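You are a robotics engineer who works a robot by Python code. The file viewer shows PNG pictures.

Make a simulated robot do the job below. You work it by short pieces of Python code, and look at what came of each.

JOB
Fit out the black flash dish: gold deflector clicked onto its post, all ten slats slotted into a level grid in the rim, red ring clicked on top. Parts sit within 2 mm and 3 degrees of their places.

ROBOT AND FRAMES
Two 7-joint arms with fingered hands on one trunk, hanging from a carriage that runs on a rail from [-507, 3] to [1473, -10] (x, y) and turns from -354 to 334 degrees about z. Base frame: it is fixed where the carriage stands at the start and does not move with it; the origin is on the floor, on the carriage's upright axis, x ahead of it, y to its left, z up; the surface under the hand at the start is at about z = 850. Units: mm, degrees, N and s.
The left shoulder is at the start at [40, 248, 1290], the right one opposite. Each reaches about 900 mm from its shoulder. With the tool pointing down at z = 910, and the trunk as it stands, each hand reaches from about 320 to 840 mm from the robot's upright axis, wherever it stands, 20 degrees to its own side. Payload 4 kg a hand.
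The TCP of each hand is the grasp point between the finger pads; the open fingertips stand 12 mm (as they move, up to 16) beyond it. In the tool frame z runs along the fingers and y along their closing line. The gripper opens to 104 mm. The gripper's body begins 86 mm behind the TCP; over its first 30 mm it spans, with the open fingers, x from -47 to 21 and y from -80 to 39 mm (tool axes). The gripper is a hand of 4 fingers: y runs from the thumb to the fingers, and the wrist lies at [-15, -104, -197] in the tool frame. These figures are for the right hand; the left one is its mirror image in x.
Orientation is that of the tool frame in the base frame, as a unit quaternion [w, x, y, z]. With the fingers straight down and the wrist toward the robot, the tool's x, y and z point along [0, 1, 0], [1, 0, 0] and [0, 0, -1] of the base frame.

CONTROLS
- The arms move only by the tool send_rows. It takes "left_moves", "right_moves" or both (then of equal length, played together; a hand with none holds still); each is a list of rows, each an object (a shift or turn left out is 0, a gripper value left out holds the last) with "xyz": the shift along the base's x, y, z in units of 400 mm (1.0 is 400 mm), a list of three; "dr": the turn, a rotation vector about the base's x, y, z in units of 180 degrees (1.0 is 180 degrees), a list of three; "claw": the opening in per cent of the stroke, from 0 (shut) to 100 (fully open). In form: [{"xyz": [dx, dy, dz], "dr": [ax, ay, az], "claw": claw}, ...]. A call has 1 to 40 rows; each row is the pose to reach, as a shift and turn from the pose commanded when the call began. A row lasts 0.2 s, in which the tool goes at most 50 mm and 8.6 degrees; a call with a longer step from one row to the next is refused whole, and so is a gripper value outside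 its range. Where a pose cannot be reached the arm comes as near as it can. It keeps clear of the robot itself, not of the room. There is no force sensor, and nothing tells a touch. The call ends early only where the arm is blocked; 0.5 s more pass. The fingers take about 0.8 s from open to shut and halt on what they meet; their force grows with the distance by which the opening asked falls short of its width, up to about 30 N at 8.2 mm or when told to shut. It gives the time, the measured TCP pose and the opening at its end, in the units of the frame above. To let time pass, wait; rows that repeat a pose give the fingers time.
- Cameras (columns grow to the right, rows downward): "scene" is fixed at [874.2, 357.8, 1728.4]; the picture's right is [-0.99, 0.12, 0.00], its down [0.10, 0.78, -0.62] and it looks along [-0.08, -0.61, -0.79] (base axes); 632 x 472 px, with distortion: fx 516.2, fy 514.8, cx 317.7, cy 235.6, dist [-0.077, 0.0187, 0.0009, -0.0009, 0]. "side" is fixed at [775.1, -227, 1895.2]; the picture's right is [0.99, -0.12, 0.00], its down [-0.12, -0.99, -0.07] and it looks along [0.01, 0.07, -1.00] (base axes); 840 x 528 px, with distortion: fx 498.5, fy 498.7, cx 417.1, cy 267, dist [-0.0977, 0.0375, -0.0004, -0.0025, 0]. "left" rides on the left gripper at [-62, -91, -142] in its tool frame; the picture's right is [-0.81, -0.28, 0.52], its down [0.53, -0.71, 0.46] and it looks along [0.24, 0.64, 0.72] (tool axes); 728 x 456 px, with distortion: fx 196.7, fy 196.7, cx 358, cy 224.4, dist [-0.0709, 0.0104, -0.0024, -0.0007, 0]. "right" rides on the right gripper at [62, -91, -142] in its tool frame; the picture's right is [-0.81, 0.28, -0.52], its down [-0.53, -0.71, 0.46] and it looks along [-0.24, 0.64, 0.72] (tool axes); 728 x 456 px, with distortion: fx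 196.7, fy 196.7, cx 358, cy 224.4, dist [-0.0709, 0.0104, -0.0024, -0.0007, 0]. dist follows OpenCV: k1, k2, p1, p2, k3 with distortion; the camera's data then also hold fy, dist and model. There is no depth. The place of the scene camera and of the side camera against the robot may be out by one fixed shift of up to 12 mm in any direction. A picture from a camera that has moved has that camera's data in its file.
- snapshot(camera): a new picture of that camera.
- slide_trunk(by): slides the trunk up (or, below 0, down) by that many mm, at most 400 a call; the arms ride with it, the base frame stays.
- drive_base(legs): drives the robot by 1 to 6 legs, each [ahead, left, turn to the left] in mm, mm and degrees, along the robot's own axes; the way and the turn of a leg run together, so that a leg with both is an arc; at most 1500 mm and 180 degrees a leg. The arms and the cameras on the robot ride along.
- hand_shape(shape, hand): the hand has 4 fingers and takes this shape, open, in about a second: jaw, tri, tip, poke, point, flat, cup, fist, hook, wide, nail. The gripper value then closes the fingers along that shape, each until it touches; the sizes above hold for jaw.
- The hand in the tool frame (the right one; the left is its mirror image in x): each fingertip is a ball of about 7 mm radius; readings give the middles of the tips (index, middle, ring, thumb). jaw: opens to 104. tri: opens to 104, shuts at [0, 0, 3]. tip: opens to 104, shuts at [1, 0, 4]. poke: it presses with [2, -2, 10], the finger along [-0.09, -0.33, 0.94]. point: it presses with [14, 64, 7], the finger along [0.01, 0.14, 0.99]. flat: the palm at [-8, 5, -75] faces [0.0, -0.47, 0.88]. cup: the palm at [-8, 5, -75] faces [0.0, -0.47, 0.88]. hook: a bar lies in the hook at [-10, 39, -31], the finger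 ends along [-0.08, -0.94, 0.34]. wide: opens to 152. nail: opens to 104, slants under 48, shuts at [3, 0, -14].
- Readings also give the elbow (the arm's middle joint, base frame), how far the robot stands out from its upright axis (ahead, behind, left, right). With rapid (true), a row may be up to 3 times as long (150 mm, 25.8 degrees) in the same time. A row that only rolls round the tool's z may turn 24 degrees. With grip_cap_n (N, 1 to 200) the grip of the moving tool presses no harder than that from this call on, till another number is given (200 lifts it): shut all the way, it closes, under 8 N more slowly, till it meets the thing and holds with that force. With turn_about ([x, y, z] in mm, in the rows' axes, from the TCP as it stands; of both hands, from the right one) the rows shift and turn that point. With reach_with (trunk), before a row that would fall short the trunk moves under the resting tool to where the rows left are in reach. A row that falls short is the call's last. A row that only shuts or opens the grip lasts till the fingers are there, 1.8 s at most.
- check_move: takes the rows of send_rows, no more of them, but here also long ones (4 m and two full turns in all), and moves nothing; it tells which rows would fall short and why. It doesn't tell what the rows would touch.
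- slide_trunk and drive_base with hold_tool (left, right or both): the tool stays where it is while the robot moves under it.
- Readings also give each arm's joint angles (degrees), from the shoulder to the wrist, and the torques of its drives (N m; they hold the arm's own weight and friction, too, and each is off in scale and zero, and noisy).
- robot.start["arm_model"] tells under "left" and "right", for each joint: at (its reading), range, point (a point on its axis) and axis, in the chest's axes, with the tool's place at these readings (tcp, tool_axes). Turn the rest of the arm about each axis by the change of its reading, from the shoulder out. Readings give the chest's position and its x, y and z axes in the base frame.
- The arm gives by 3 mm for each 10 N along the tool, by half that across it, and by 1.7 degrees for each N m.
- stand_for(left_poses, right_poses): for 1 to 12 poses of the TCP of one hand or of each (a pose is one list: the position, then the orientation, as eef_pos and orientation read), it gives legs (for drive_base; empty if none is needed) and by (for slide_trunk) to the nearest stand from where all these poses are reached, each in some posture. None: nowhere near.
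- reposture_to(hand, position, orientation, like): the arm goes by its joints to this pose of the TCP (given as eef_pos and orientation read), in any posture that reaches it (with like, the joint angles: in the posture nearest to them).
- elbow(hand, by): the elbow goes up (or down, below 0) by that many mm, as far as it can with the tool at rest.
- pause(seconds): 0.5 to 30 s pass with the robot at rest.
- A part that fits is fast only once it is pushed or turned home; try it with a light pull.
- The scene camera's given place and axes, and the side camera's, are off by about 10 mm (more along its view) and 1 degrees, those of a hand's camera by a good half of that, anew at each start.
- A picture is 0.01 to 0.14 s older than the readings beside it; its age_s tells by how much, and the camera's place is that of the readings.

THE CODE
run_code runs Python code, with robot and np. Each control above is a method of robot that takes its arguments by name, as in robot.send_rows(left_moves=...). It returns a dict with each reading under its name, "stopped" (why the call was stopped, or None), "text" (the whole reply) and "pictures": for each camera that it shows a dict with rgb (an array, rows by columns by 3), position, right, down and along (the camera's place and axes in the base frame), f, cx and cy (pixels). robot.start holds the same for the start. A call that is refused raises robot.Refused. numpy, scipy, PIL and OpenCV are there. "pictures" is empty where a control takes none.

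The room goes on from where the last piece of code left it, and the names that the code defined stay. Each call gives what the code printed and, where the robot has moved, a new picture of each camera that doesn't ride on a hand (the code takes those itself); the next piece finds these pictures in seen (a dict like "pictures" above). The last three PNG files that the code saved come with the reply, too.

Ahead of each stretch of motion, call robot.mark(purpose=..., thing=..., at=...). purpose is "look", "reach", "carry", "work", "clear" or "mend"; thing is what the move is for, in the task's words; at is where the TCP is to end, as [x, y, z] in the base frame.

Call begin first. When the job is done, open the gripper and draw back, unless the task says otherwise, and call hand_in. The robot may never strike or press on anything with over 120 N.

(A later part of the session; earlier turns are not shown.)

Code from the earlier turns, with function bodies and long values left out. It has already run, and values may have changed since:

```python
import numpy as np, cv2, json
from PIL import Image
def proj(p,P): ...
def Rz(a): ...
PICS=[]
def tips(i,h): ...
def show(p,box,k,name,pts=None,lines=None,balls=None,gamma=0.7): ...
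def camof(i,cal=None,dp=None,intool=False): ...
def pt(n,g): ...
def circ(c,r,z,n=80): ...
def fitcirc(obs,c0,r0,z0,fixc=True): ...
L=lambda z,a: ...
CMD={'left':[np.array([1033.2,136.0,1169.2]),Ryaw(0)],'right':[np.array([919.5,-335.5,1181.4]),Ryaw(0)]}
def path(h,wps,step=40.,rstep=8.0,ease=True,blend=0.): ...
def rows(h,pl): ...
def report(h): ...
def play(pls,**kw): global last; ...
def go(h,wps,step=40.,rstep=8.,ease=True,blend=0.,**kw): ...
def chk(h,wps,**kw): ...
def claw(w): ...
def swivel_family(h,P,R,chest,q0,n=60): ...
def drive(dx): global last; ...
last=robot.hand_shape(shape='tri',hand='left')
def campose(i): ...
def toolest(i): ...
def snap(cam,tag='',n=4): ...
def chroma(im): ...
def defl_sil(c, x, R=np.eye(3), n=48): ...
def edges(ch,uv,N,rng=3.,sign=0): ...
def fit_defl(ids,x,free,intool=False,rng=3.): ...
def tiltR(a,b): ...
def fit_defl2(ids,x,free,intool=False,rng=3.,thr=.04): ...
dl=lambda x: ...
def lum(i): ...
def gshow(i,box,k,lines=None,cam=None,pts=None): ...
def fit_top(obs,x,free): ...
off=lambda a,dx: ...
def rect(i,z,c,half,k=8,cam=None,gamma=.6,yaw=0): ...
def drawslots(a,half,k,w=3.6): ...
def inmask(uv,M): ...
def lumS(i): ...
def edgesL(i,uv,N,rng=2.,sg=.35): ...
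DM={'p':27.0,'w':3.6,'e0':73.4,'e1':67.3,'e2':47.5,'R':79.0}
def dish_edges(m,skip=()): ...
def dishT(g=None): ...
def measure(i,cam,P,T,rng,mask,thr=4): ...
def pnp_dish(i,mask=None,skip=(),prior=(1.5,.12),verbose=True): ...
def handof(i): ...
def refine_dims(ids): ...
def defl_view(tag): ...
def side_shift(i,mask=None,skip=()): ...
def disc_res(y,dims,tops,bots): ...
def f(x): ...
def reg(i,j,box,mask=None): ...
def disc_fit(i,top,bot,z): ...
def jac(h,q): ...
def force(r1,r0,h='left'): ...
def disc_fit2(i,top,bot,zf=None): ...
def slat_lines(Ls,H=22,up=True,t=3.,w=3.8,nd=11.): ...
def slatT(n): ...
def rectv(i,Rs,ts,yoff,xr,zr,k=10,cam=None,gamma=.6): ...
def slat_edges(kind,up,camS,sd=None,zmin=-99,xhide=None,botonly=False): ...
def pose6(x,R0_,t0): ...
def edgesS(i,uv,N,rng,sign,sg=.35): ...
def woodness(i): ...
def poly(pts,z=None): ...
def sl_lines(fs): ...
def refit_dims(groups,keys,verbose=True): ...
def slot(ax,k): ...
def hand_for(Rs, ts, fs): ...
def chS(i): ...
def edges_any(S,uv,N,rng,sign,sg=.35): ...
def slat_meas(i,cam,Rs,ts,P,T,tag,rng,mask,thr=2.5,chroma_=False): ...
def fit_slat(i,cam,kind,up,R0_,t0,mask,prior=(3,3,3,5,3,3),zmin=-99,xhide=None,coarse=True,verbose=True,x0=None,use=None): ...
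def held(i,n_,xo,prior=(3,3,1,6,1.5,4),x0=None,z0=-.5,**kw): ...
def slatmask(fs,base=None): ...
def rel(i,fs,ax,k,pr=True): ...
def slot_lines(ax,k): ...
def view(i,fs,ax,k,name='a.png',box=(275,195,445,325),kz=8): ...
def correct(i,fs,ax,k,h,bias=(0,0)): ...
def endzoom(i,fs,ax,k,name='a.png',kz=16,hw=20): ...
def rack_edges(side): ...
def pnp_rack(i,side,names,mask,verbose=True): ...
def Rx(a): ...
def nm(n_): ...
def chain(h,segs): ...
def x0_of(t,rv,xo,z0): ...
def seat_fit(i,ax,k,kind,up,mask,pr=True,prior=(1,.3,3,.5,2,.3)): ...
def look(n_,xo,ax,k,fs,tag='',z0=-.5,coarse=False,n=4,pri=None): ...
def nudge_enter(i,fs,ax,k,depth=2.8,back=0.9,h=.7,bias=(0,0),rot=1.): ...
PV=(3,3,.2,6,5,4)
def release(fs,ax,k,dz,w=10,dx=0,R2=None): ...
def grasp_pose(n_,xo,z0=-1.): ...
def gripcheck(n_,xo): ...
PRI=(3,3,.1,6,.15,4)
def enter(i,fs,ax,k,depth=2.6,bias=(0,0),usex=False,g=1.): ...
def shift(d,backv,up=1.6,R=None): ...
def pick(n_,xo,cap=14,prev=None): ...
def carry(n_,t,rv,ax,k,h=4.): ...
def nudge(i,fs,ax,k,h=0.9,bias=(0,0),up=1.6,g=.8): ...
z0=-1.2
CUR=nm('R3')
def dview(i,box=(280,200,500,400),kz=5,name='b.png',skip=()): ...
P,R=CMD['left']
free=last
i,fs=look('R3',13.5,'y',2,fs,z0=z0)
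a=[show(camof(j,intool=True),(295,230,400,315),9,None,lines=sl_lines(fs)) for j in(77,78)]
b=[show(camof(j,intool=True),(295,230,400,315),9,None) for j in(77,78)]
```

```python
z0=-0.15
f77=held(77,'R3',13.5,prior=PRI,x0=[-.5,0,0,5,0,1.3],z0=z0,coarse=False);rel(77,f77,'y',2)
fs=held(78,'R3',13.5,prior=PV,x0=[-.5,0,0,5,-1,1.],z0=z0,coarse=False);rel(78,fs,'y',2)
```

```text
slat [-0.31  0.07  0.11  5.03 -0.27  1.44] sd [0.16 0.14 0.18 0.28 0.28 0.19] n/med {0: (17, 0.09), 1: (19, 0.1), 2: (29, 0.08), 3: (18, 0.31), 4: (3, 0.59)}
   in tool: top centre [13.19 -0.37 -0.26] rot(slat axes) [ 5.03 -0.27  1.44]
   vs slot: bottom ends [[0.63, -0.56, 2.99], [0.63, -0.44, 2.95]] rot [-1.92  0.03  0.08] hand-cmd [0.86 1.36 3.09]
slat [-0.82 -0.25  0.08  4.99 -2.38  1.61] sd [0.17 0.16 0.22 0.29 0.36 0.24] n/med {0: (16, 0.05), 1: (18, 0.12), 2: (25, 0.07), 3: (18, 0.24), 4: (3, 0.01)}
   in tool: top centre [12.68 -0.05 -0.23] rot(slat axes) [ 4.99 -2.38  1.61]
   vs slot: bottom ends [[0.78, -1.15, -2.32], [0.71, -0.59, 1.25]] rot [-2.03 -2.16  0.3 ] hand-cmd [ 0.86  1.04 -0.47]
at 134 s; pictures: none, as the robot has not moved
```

```python
robot.mark(purpose='work',thing=CUR,at=[974,-126,943])
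P,R=CMD['left']
play({'left':[(P+[-.35,-.4,0],R,None),(P+[-.7,-.65,-.3],Rz(.15)@R,None)]});print(force(last,free))
i,fs=look('R3',13.5,'y',2,fs,z0=0.1,pri=(3,3,.2,6,5,4))
a=[show(camof(j,intool=True),(295,230,405,315),8,None,lines=sl_lines(f77)) for j in(78,i)]
Image.fromarray(np.hstack(a)).save('b.png')
endzoom(i,fs,'y',2)
```

```text
left t 134.4 stop None cmd [ 973.68 -125.88  954.51] err [ 0.42 -0.42 -1.31] rot [ 0.13  0.31 -0.12] w 1.3
   tips [[-9.4, 5.6, 3.8], [7.8, 4.0, 3.3], [25.0, -4.0, -65.7], [-0.5, -7.1, 2.8]] q [57.5, 2.3, -77.6, 83.0, 14.2, -82.7, 74.6] tq [16.95, -5.03, 6.98, 4.07, -0.75, 0.35, 0.22] elb [736.8, 230.7, 1119.4]
[-0.39  0.16  0.35]
slat [-0.73 -0.36  0.15  5.09 -2.48  1.76] sd [0.18 0.19 0.27 0.3  0.42 0.28] n/med {0: (16, 0.1), 1: (18, 0.09), 2: (25, 0.07), 3: (18, 0.29), 4: (3, 0.14)}
   in tool: top centre [12.77  0.06 -0.05] rot(slat axes) [ 5.09 -2.48  1.76]
pnp 79 dp [-0.48  1.52  0.43  0.09 -0.12 -0.01] n 155 med 0.18 hand [ 975.6  -124.48  953.93]
   vs slot: bottom ends [[0.57, -1.74, -2.92], [0.5, -0.84, 0.67]] rot [-1.89 -2.18  0.51] hand-cmd [ 1.92  1.4  -0.58]
at 134 s; pictures: scene, side, b.png, a.png
```

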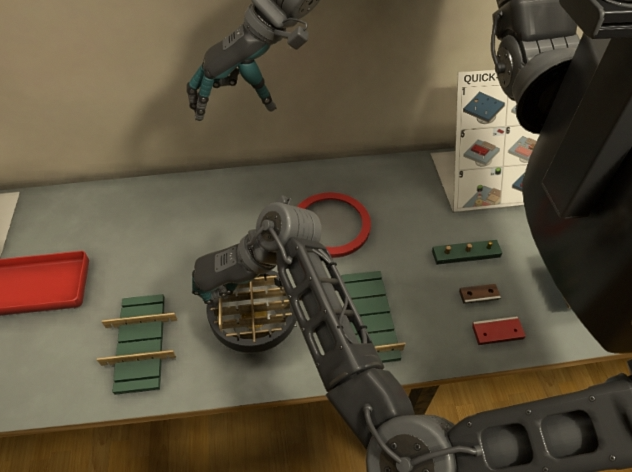

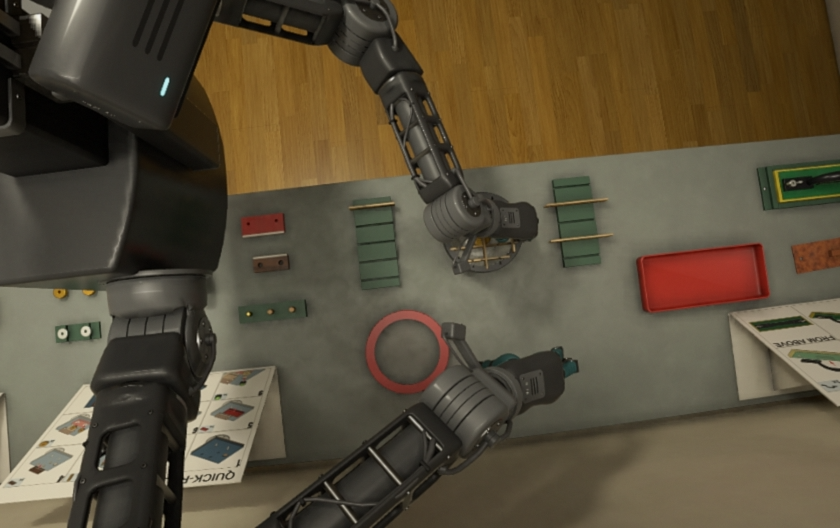

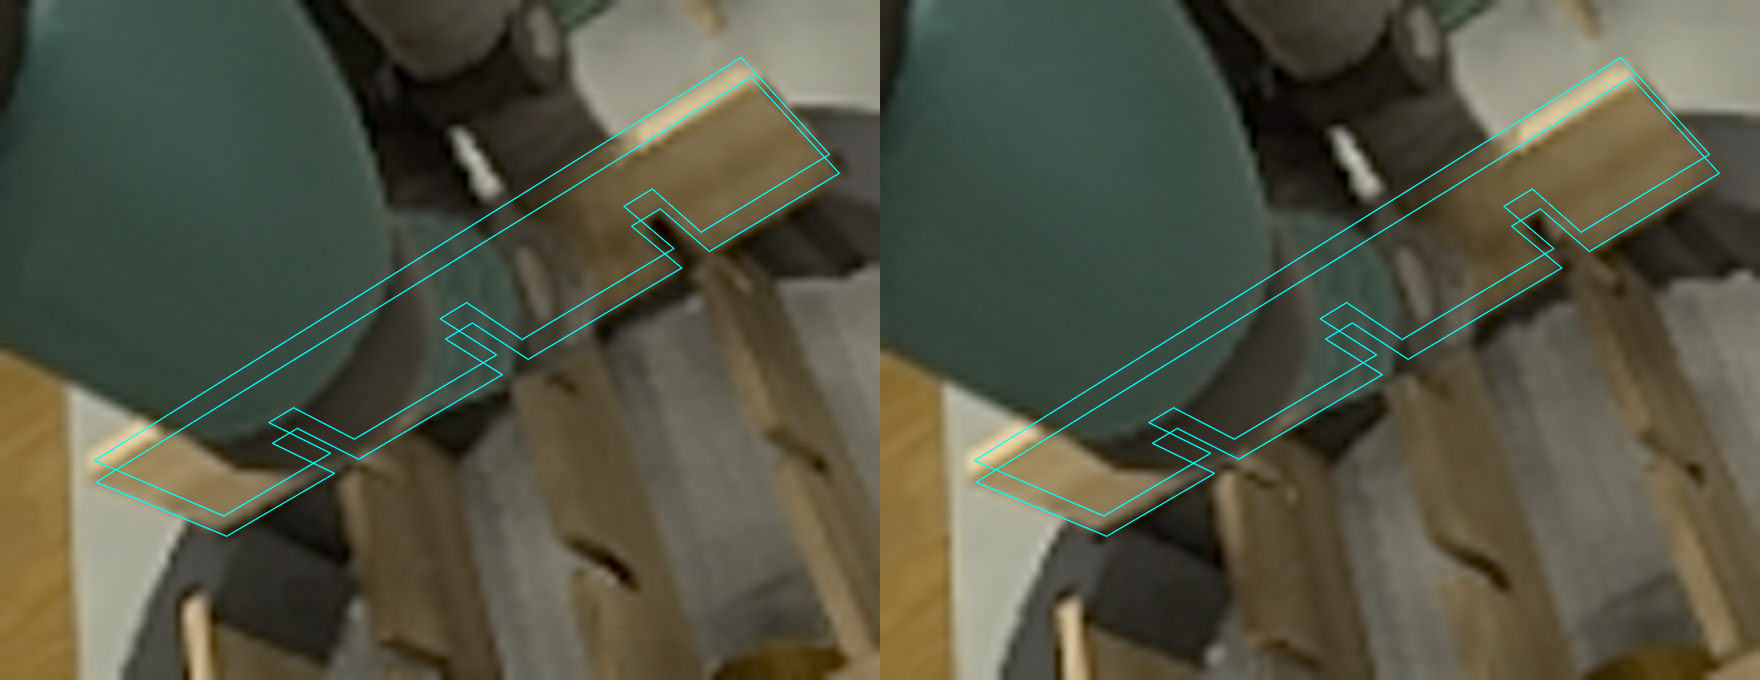

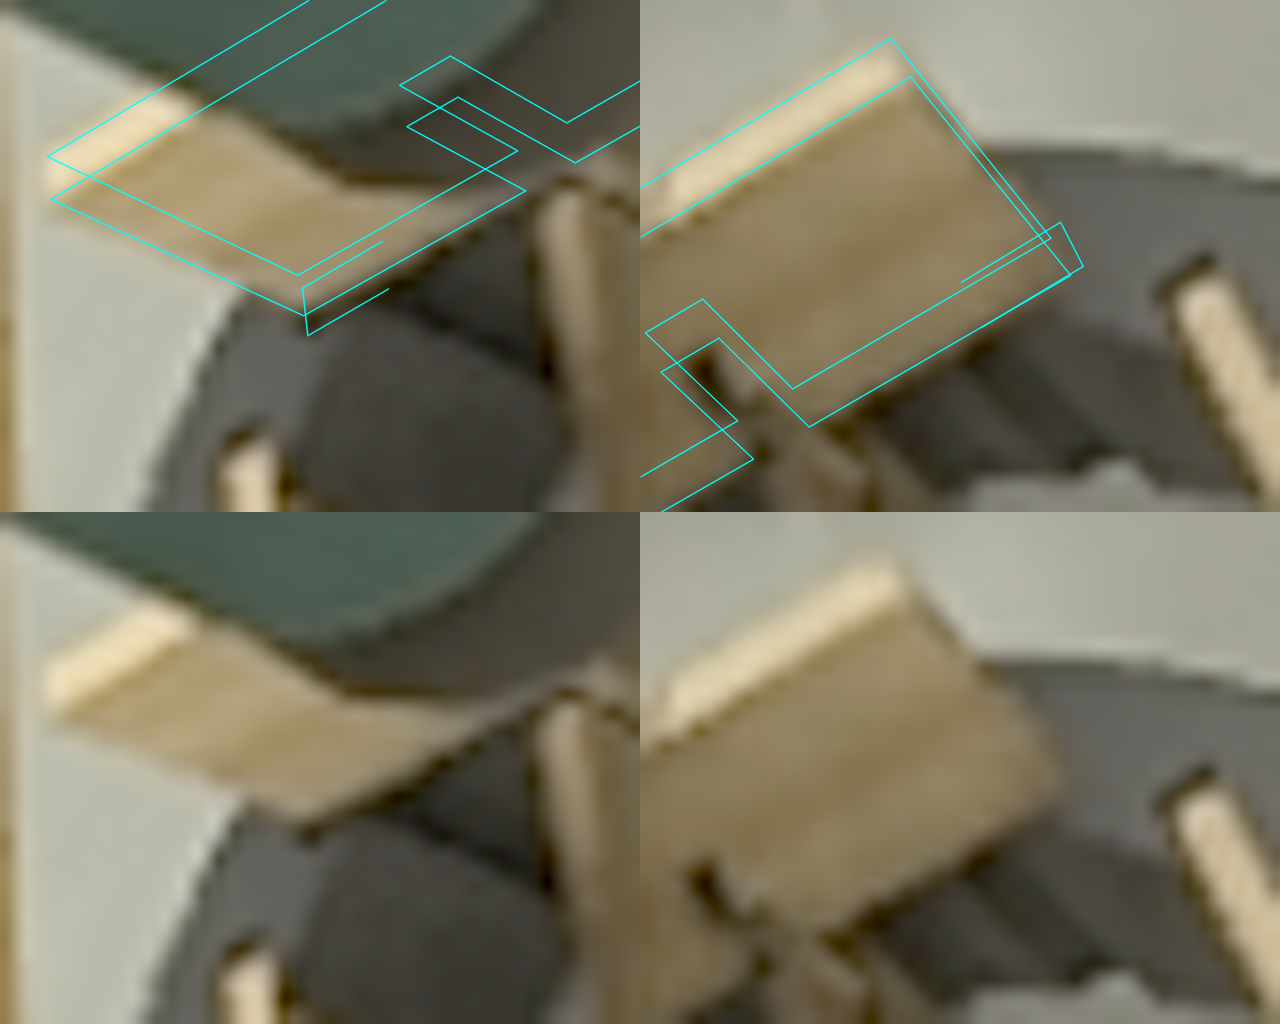

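```python
P,R=CMD['left']
play({'left':[(P+[-.45,-.15,0],R,None),(P+[-.85,-.3,0],R,None)]});print(force(last,free))
i,fs=look('R3',13.5,'y',2,fs,z0=0.1,pri=(3,3,.2,6,5,4))
a=[show(camof(j,intool=True),(295,230,405,315),8,None,lines=sl_lines(f77)) for j in(79,i)]
Image.fromarray(np.hstack(a)).save('b.png')
endzoom(i,fs,'y',2)
```

```text
left t 134.8 stop None cmd [ 972.83 -126.18  954.51] err [ 1.87  0.28 -0.61] rot [ 0.21  0.39 -0.12] w 1.3
   tips [[-9.4, 5.6, 3.8], [7.8, 4.0, 3.3], [25.0, -4.0, -65.7], [-0.5, -7.1, 2.8]] q [57.5, 2.2, -77.7, 83.1, 14.1, -82.9, 74.7] tq [16.07, -5.02, 6.87, 4.52, -0.63, 0.49, 0.21] elb [737.4, 225.2, 1120.6]
[-0.73 -0.46 -0.21]
slat [-0.6  -0.22  0.11  4.99 -1.41  1.96] sd [0.18 0.17 0.24 0.29 0.38 0.25] n/med {0: (16, 0.07), 1: (19, 0.08), 2: (28, 0.06), 3: (18, 0.28), 4: (3, 0.07)}
   in tool: top centre [12.9  -0.08 -0.01] rot(slat axes) [ 4.99 -1.41  1.96]
pnp 80 dp [ 0.15  1.48  1.03 -0.03 -0.01  0.02] n 155 med 0.2 hand [ 974.66 -124.92  953.92]
   vs slot: bottom ends [[-0.22, -0.8, -2.11], [-0.25, 0.31, -0.32]] rot [-1.96 -1.09  0.65] hand-cmd [ 1.83  1.26 -0.59]
at 135 s; pictures: scene, side, b.png, a.png
```

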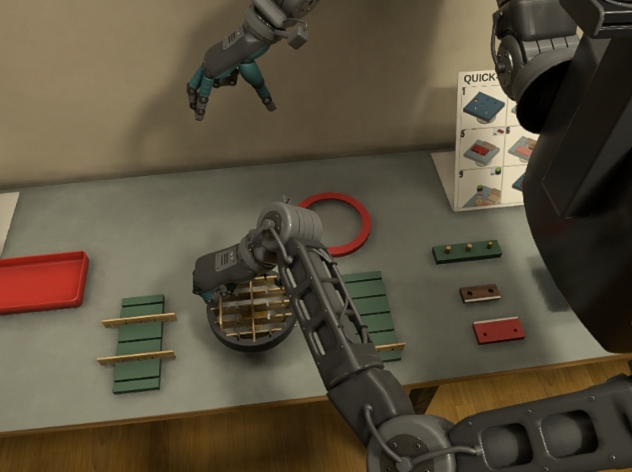

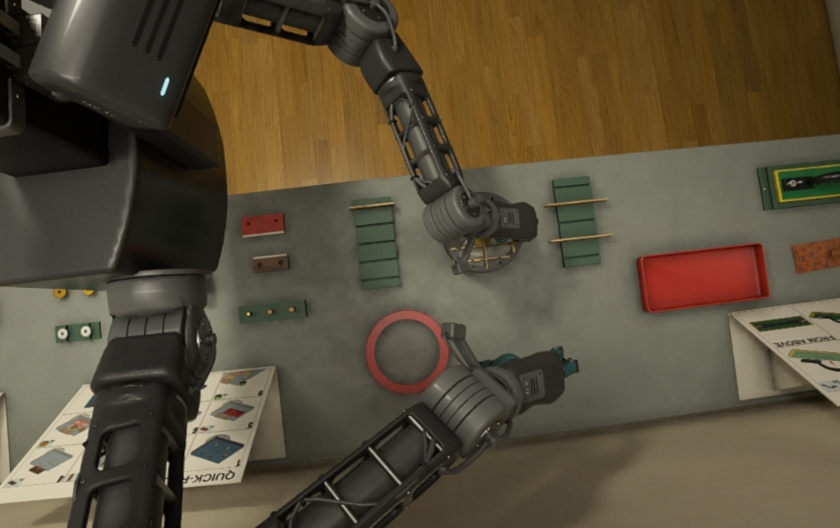

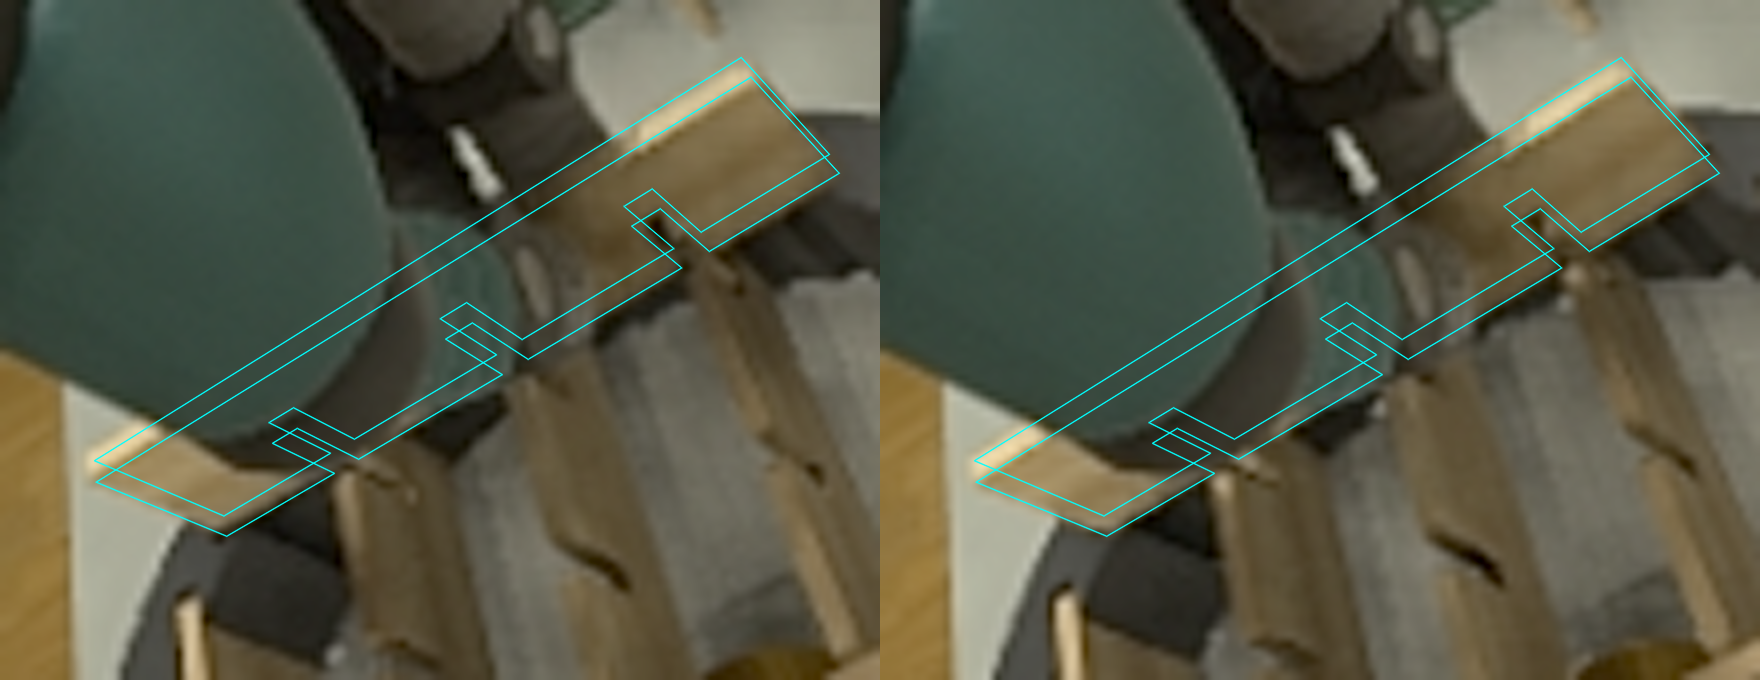

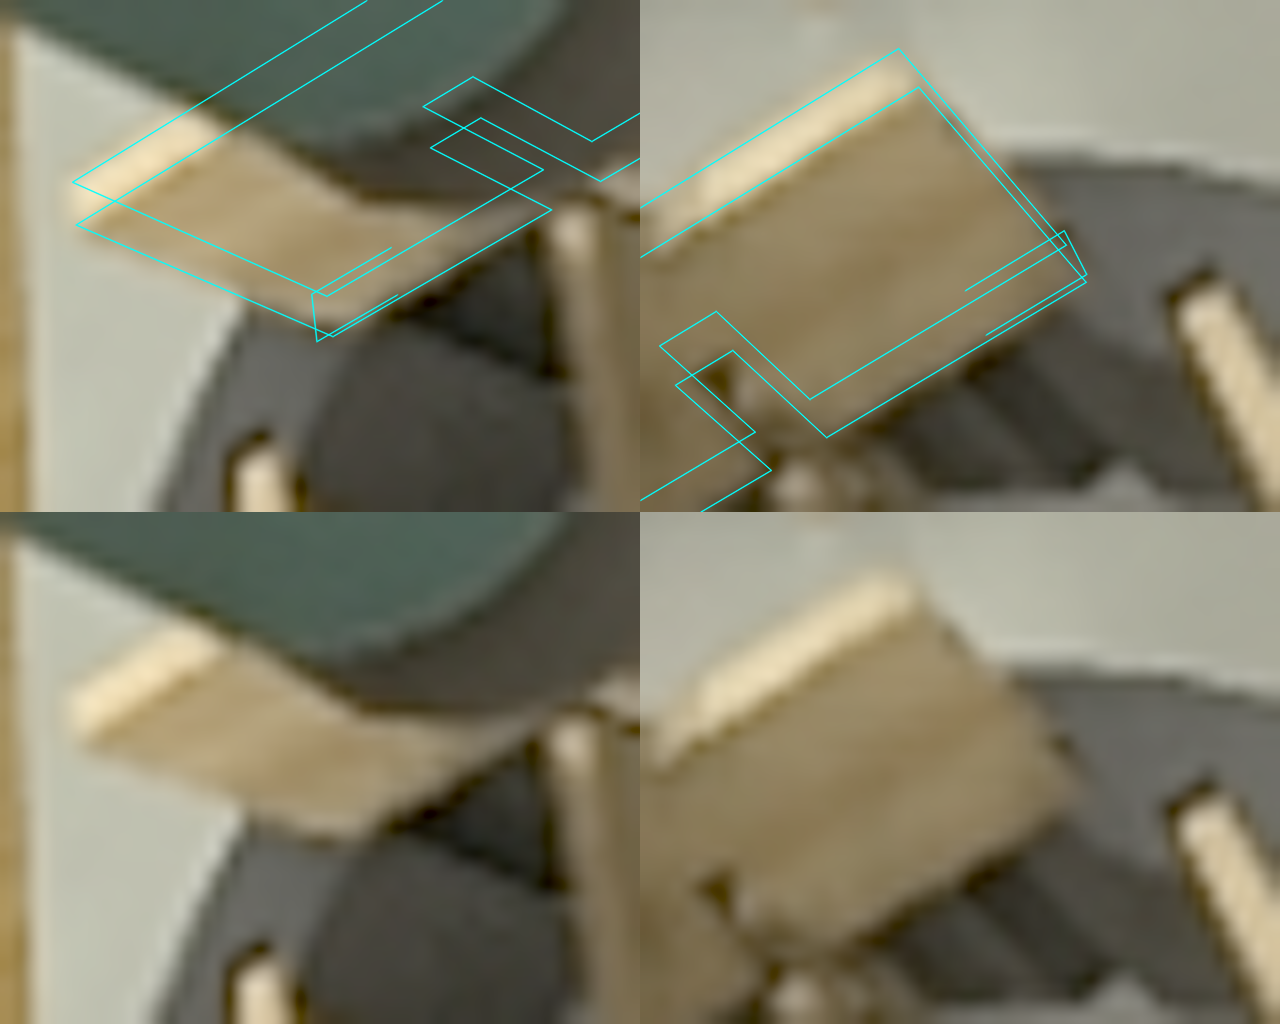

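```python
P,R=CMD['left']
play({'left':[(P+[0,0,-1.5],R,None),(P+[0,0,-4],R,None)]});print(force(last,free))
i,fs=look('R3',13.5,'y',2,fs,z0=0.1,pri=(3,3,.2,6,5,4))
a=[show(camof(j,intool=True),(295,230,405,315),8,None,lines=sl_lines(f77)) for j in(80,i)]
Image.fromarray(np.hstack(a)).save('b.png')
```

```text
left t 135.5 stop None cmd [ 972.83 -126.18  950.51] err [ 1.77  0.18 -0.41] rot [ 0.13  0.31 -0.12] w 1.3
   tips [[-9.4, 5.6, 3.8], [7.8, 4.0, 3.3], [25.0, -4.0, -65.7], [-0.5, -7.1, 2.8]] q [57.2, 2.4, -77.7, 83.0, 13.9, -82.5, 74.8] tq [15.18, -5.32, 6.17, 4.41, -0.33, 0.82, 0.24] elb [734.3, 229.0, 1120.0]
[-0.18 -2.29 -2.54]
slat [-0.28  0.23  0.07  5.33  3.23  1.74] sd [0.16 0.16 0.21 0.28 0.33 0.22] n/med {0: (15, 0.07), 1: (18, 0.12), 2: (29, 0.08), 3: (18, 0.27), 4: (3, 0.2)}
   in tool: top centre [13.22 -0.53  0.03] rot(slat axes) [5.33 3.23 1.74]
pnp 81 dp [-0.12  0.93 -0.47  0.18 -0.06 -0.09] n 153 med 0.21 hand [ 974.71 -124.71  951.55]
   vs slot: bottom ends [[-1.52, 0.23, -0.82], [-1.68, 0.34, -6.4]] rot [-1.56  3.37  0.11] hand-cmd [1.88 1.47 1.04]
at 136 s; pictures: scene, side, b.png
```

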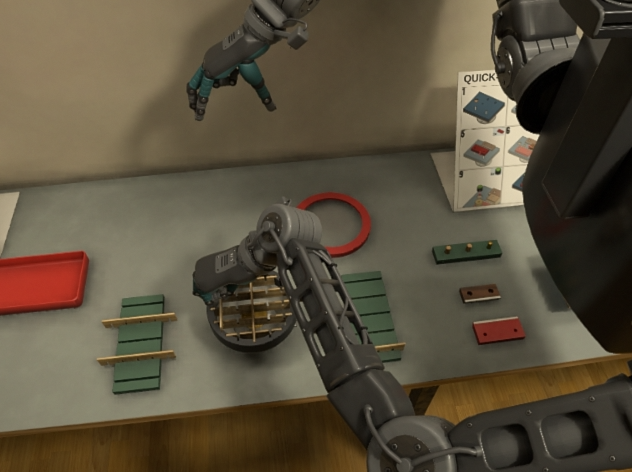

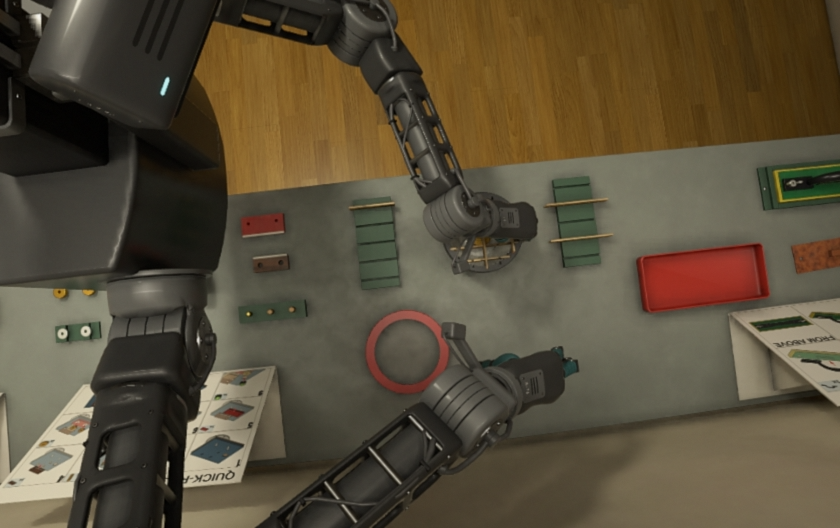

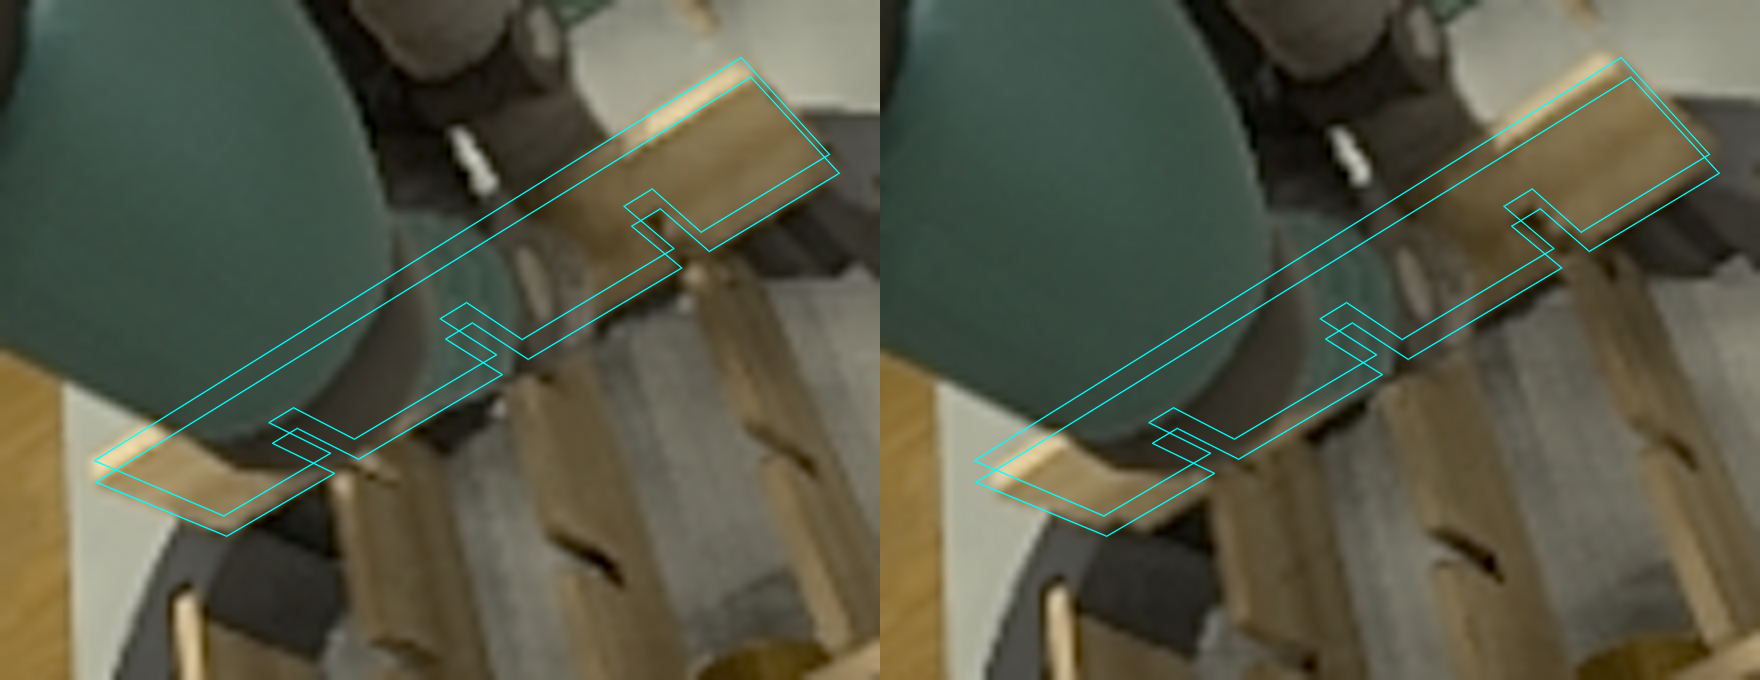

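```python
endzoom(i,fs,'y',2,kz=20,hw=16)
o=[]
for j in(77,78,79,80,81):
    c=camof(j);Rs,ts=slot('y',2);u=proj(c,Rs@[-45,0,0]+ts).round().astype(int)
    o.append(np.vstack([show(c,(u[0]-10,u[1]-10,u[0]+10,u[1]+10),18,None,lines=slot_lines('y',2),gamma=.5),show(c,(u[0]-10,u[1]-10,u[0]+10,u[1]+10),18,None,gamma=.5)]))
Image.fromarray(np.hstack(o)).save('b.png')
```

```text
at 136 s; pictures: a.png, b.png
```

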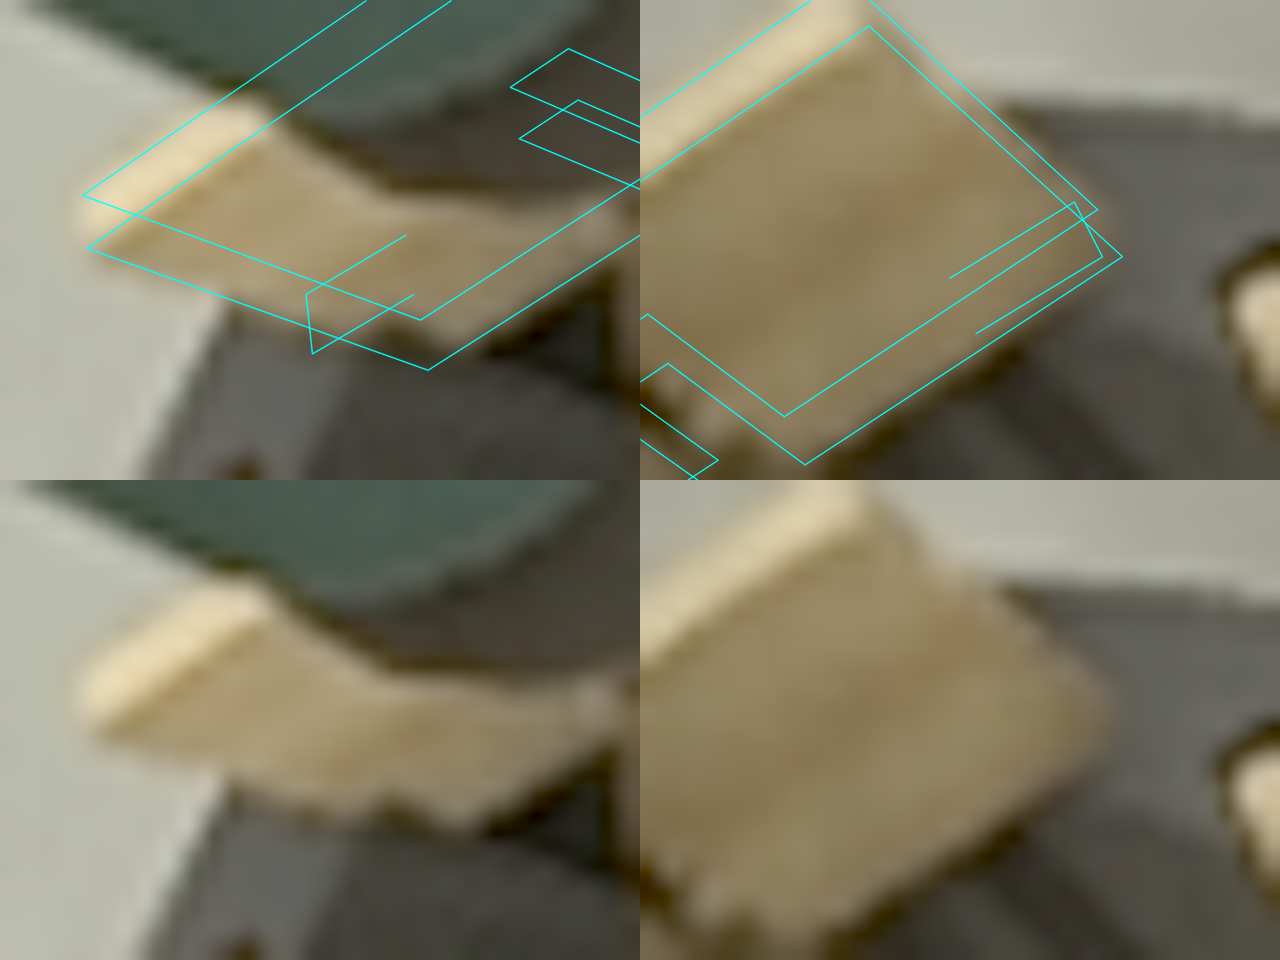

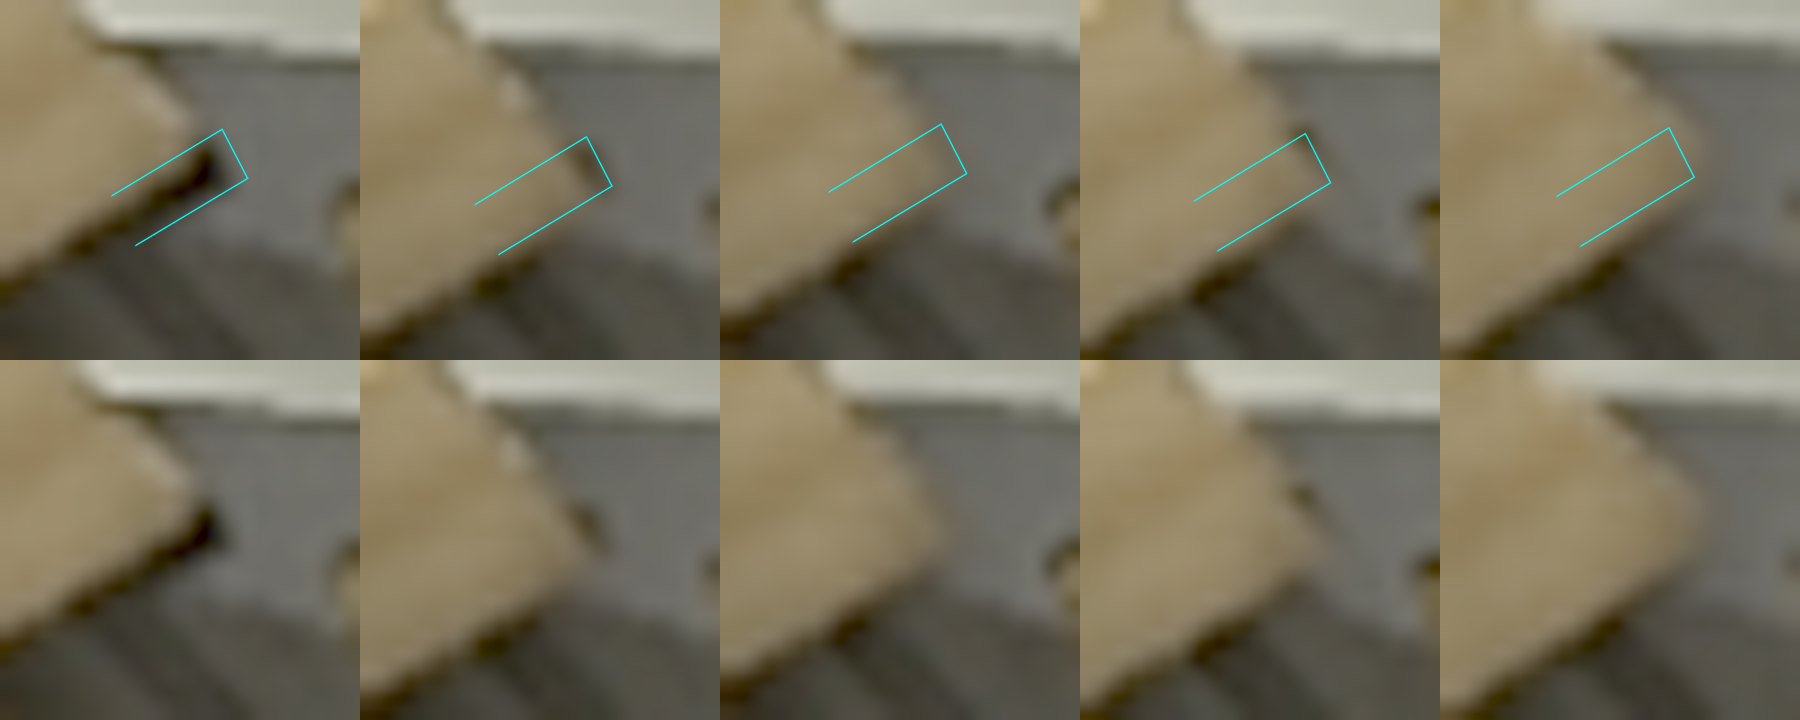

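```python
P,R=CMD['left']
play({'left':[(P+[.3,.4,.9],Rz(.1)@R,None),(P+[.7,.7,1.3],Rz(.2)@R,None),(P+[1.0,.8,1.0],Rz(.3)@R,None)]});print(force(last,free))
i,fs=look('R3',13.5,'y',2,fs,z0=-.3,pri=(3,3,.2,6,5,4))
a=[show(camof(j,intool=True),(295,230,405,315),8,None,lines=sl_lines(f77)) for j in(81,i)]
Image.fromarray(np.hstack(a)).save('b.png');endzoom(i,fs,'y',2,kz=20,hw=16)
```

```text
left t 136.3 stop None cmd [ 973.83 -125.38  951.51] err [ 0.77 -0.32 -1.01] rot [-0.13  0.4  -0.11] w 1.3
   tips [[-9.2, 6.2, 3.5], [7.8, 4.0, 3.3], [25.0, -4.0, -65.7], [-0.5, -7.1, 2.8]] q [57.2, 2.3, -77.6, 83.0, 13.9, -82.8, 75.1] tq [15.8, -5.28, 7.13, 4.03, -0.58, 0.44, 0.19] elb [739.2, 230.3, 1120.4]
[-0.56 -0.41 -0.71]
slat [-0.54  0.3   0.03  5.25  2.71  1.38] sd [0.14 0.15 0.2  0.28 0.32 0.21] n/med {0: (15, 0.1), 1: (19, 0.1), 2: (30, 0.09), 3: (18, 0.18), 4: (3, 0.05)}
   in tool: top centre [12.96 -0.6  -0.33] rot(slat axes) [5.25 2.71 1.38]
pnp 82 dp [-0.17  0.92  0.18  0.08 -0.06 -0.1 ] n 154 med 0.23 hand [ 974.65 -124.32  951.88]
   vs slot: bottom ends [[-1.23, 0.42, -0.53], [-1.35, 0.6, -5.41]] rot [-1.65  2.95  0.15] hand-cmd [0.83 1.06 0.37]
at 136 s; pictures: scene, side, b.png, a.png
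```

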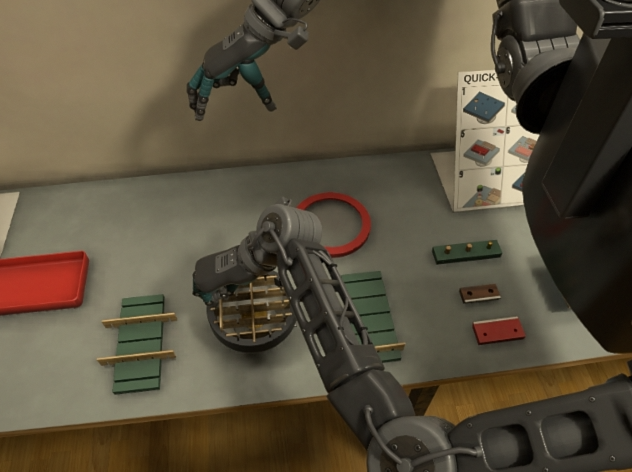

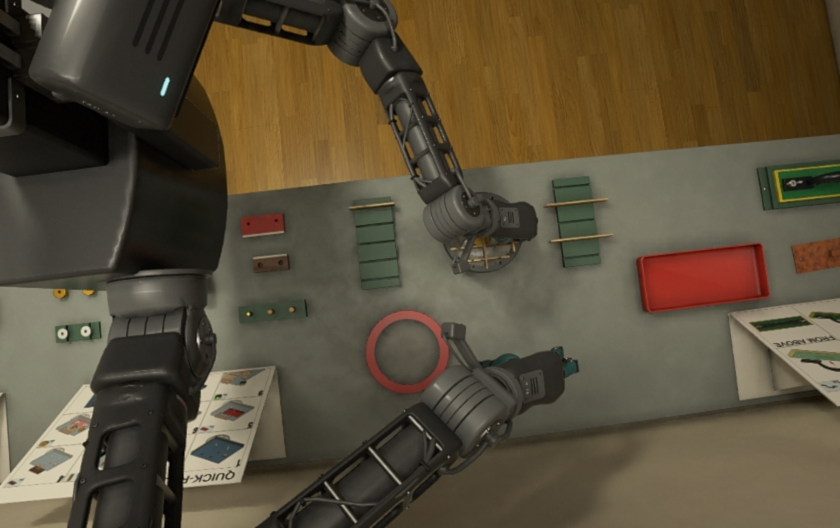

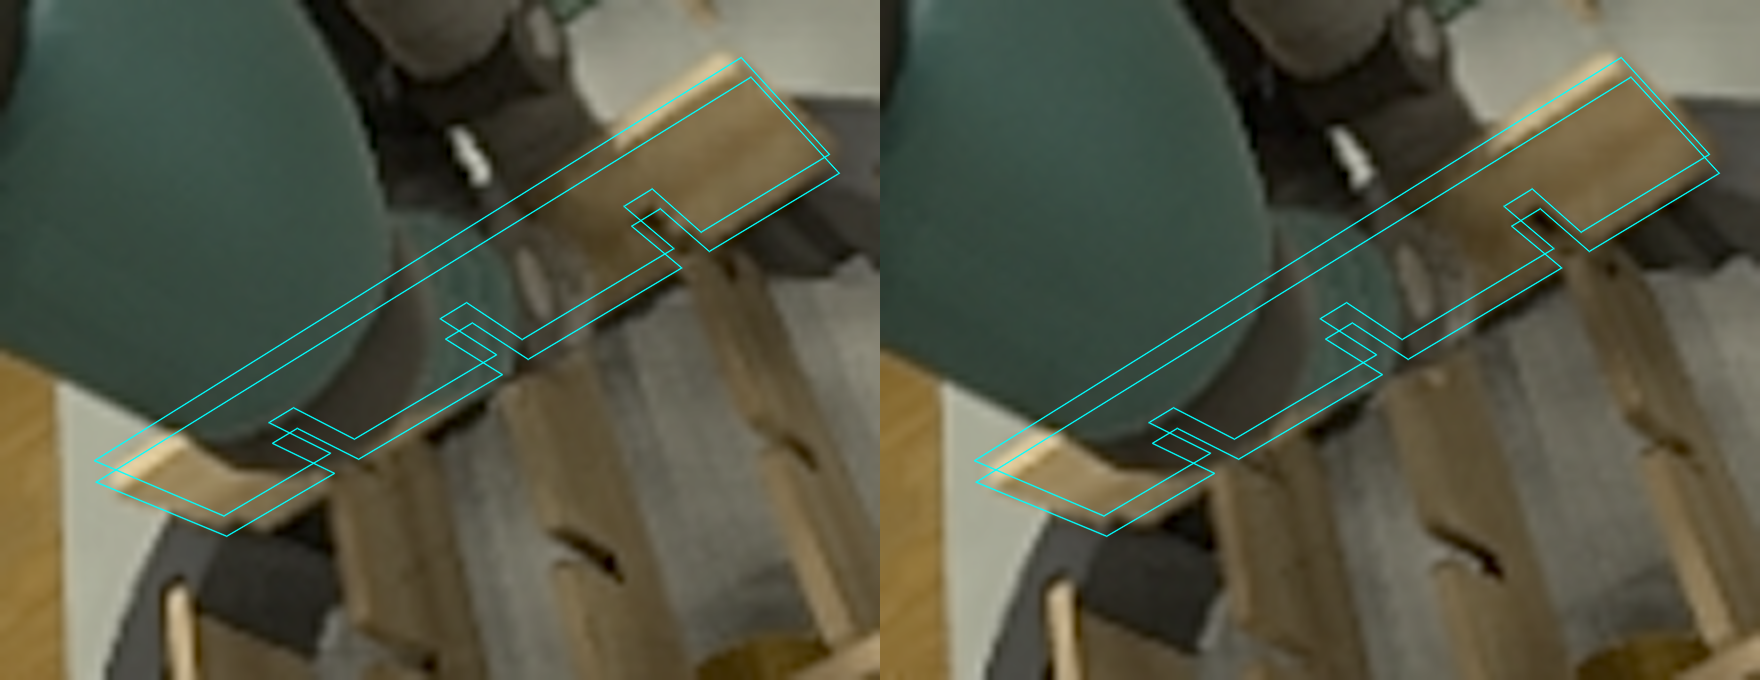

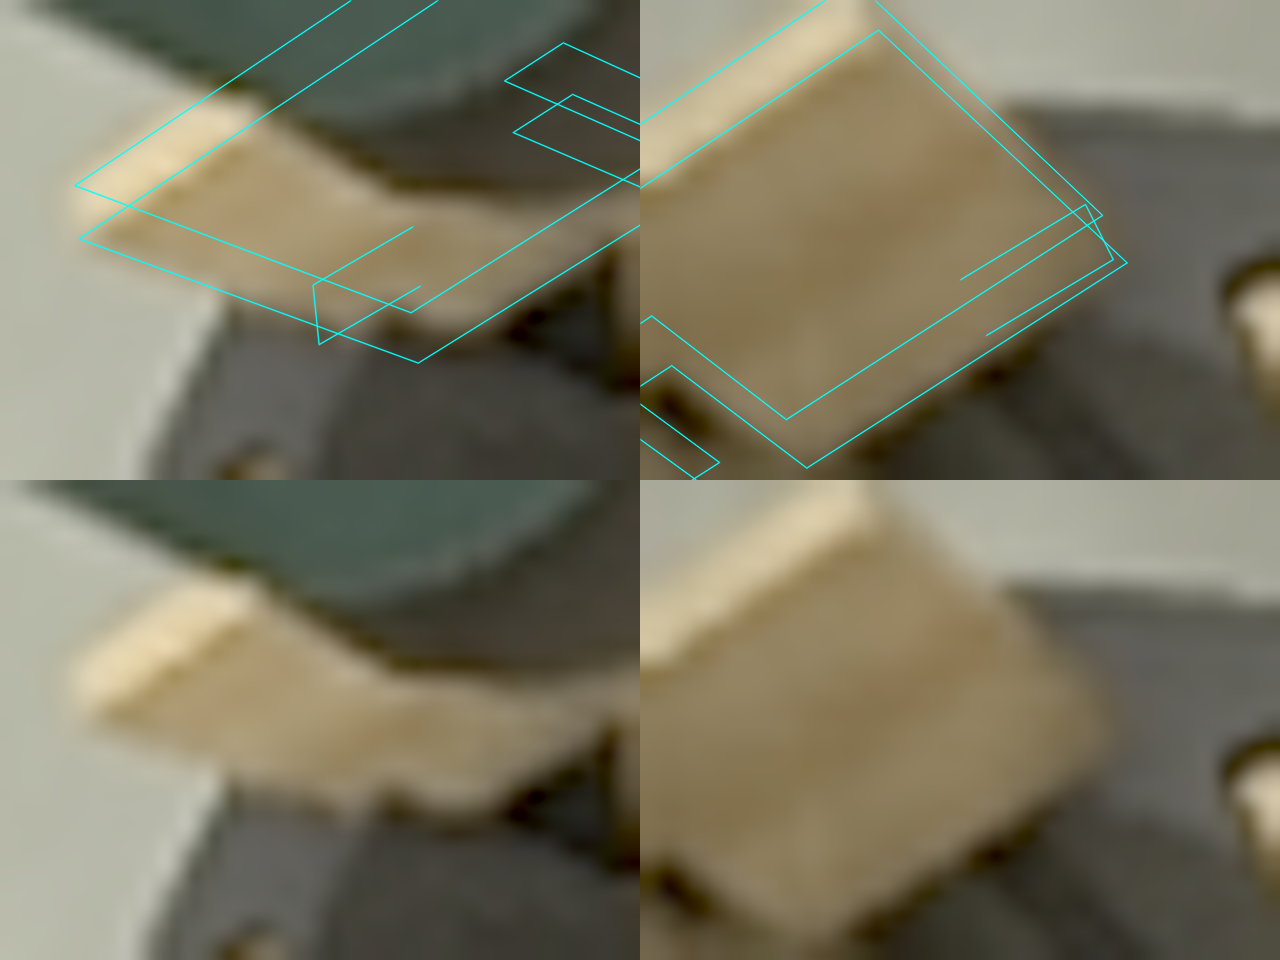

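```python
P,R=CMD['left']
play({'left':[(P+[.35,.5,0],R,None),(P+[.7,.95,0],R,None)]});print(force(last,free))
i,fs=look('R3',13.5,'y',2,fs,z0=-.5,pri=(3,3,.2,6,5,4))
a=[show(camof(j,intool=True),(295,230,405,315),8,None,lines=sl_lines(f77)) for j in(82,i)]
Image.fromarray(np.hstack(a)).save('b.png');endzoom(i,fs,'y',2,kz=20,hw=16)
```

```text
left t 136.7 stop None cmd [ 974.53 -124.43  951.51] err [ 0.17 -1.07 -1.51] rot [-0.06  0.31 -0.03] w 1.3
   tips [[-8.6, 5.7, 3.7], [6.9, 6.6, 3.1], [25.0, -4.0, -65.7], [-0.5, -7.1, 2.8]] q [57.1, 2.3, -77.6, 83.0, 13.8, -82.8, 75.1] tq [15.77, -4.62, 6.52, 4.42, -0.46, 0.51, 0.16] elb [739.2, 230.3, 1120.4]
[-0.86 -0.52 -1.11]
slat [-0.62  0.42  0.05  5.49  3.65  1.14] sd [0.15 0.16 0.2  0.28 0.32 0.21] n/med {0: (15, 0.09), 1: (19, 0.09), 2: (31, 0.12), 3: (18, 0.16), 4: (3, 0.11)}
   in tool: top centre [12.88 -0.72 -0.55] rot(slat axes) [5.49 3.65 1.14]
pnp 83 dp [-0.31  1.67  0.15  0.12 -0.08 -0.1 ] n 154 med 0.22 hand [ 974.77 -124.09  951.39]
   vs slot: bottom ends [[-1.42, 0.7, -0.04], [-1.64, 0.59, -6.42]] rot [-1.48  3.86 -0.02] hand-cmd [ 0.24  0.34 -0.12]
at 137 s; pictures: scene, side, b.png, a.png
```

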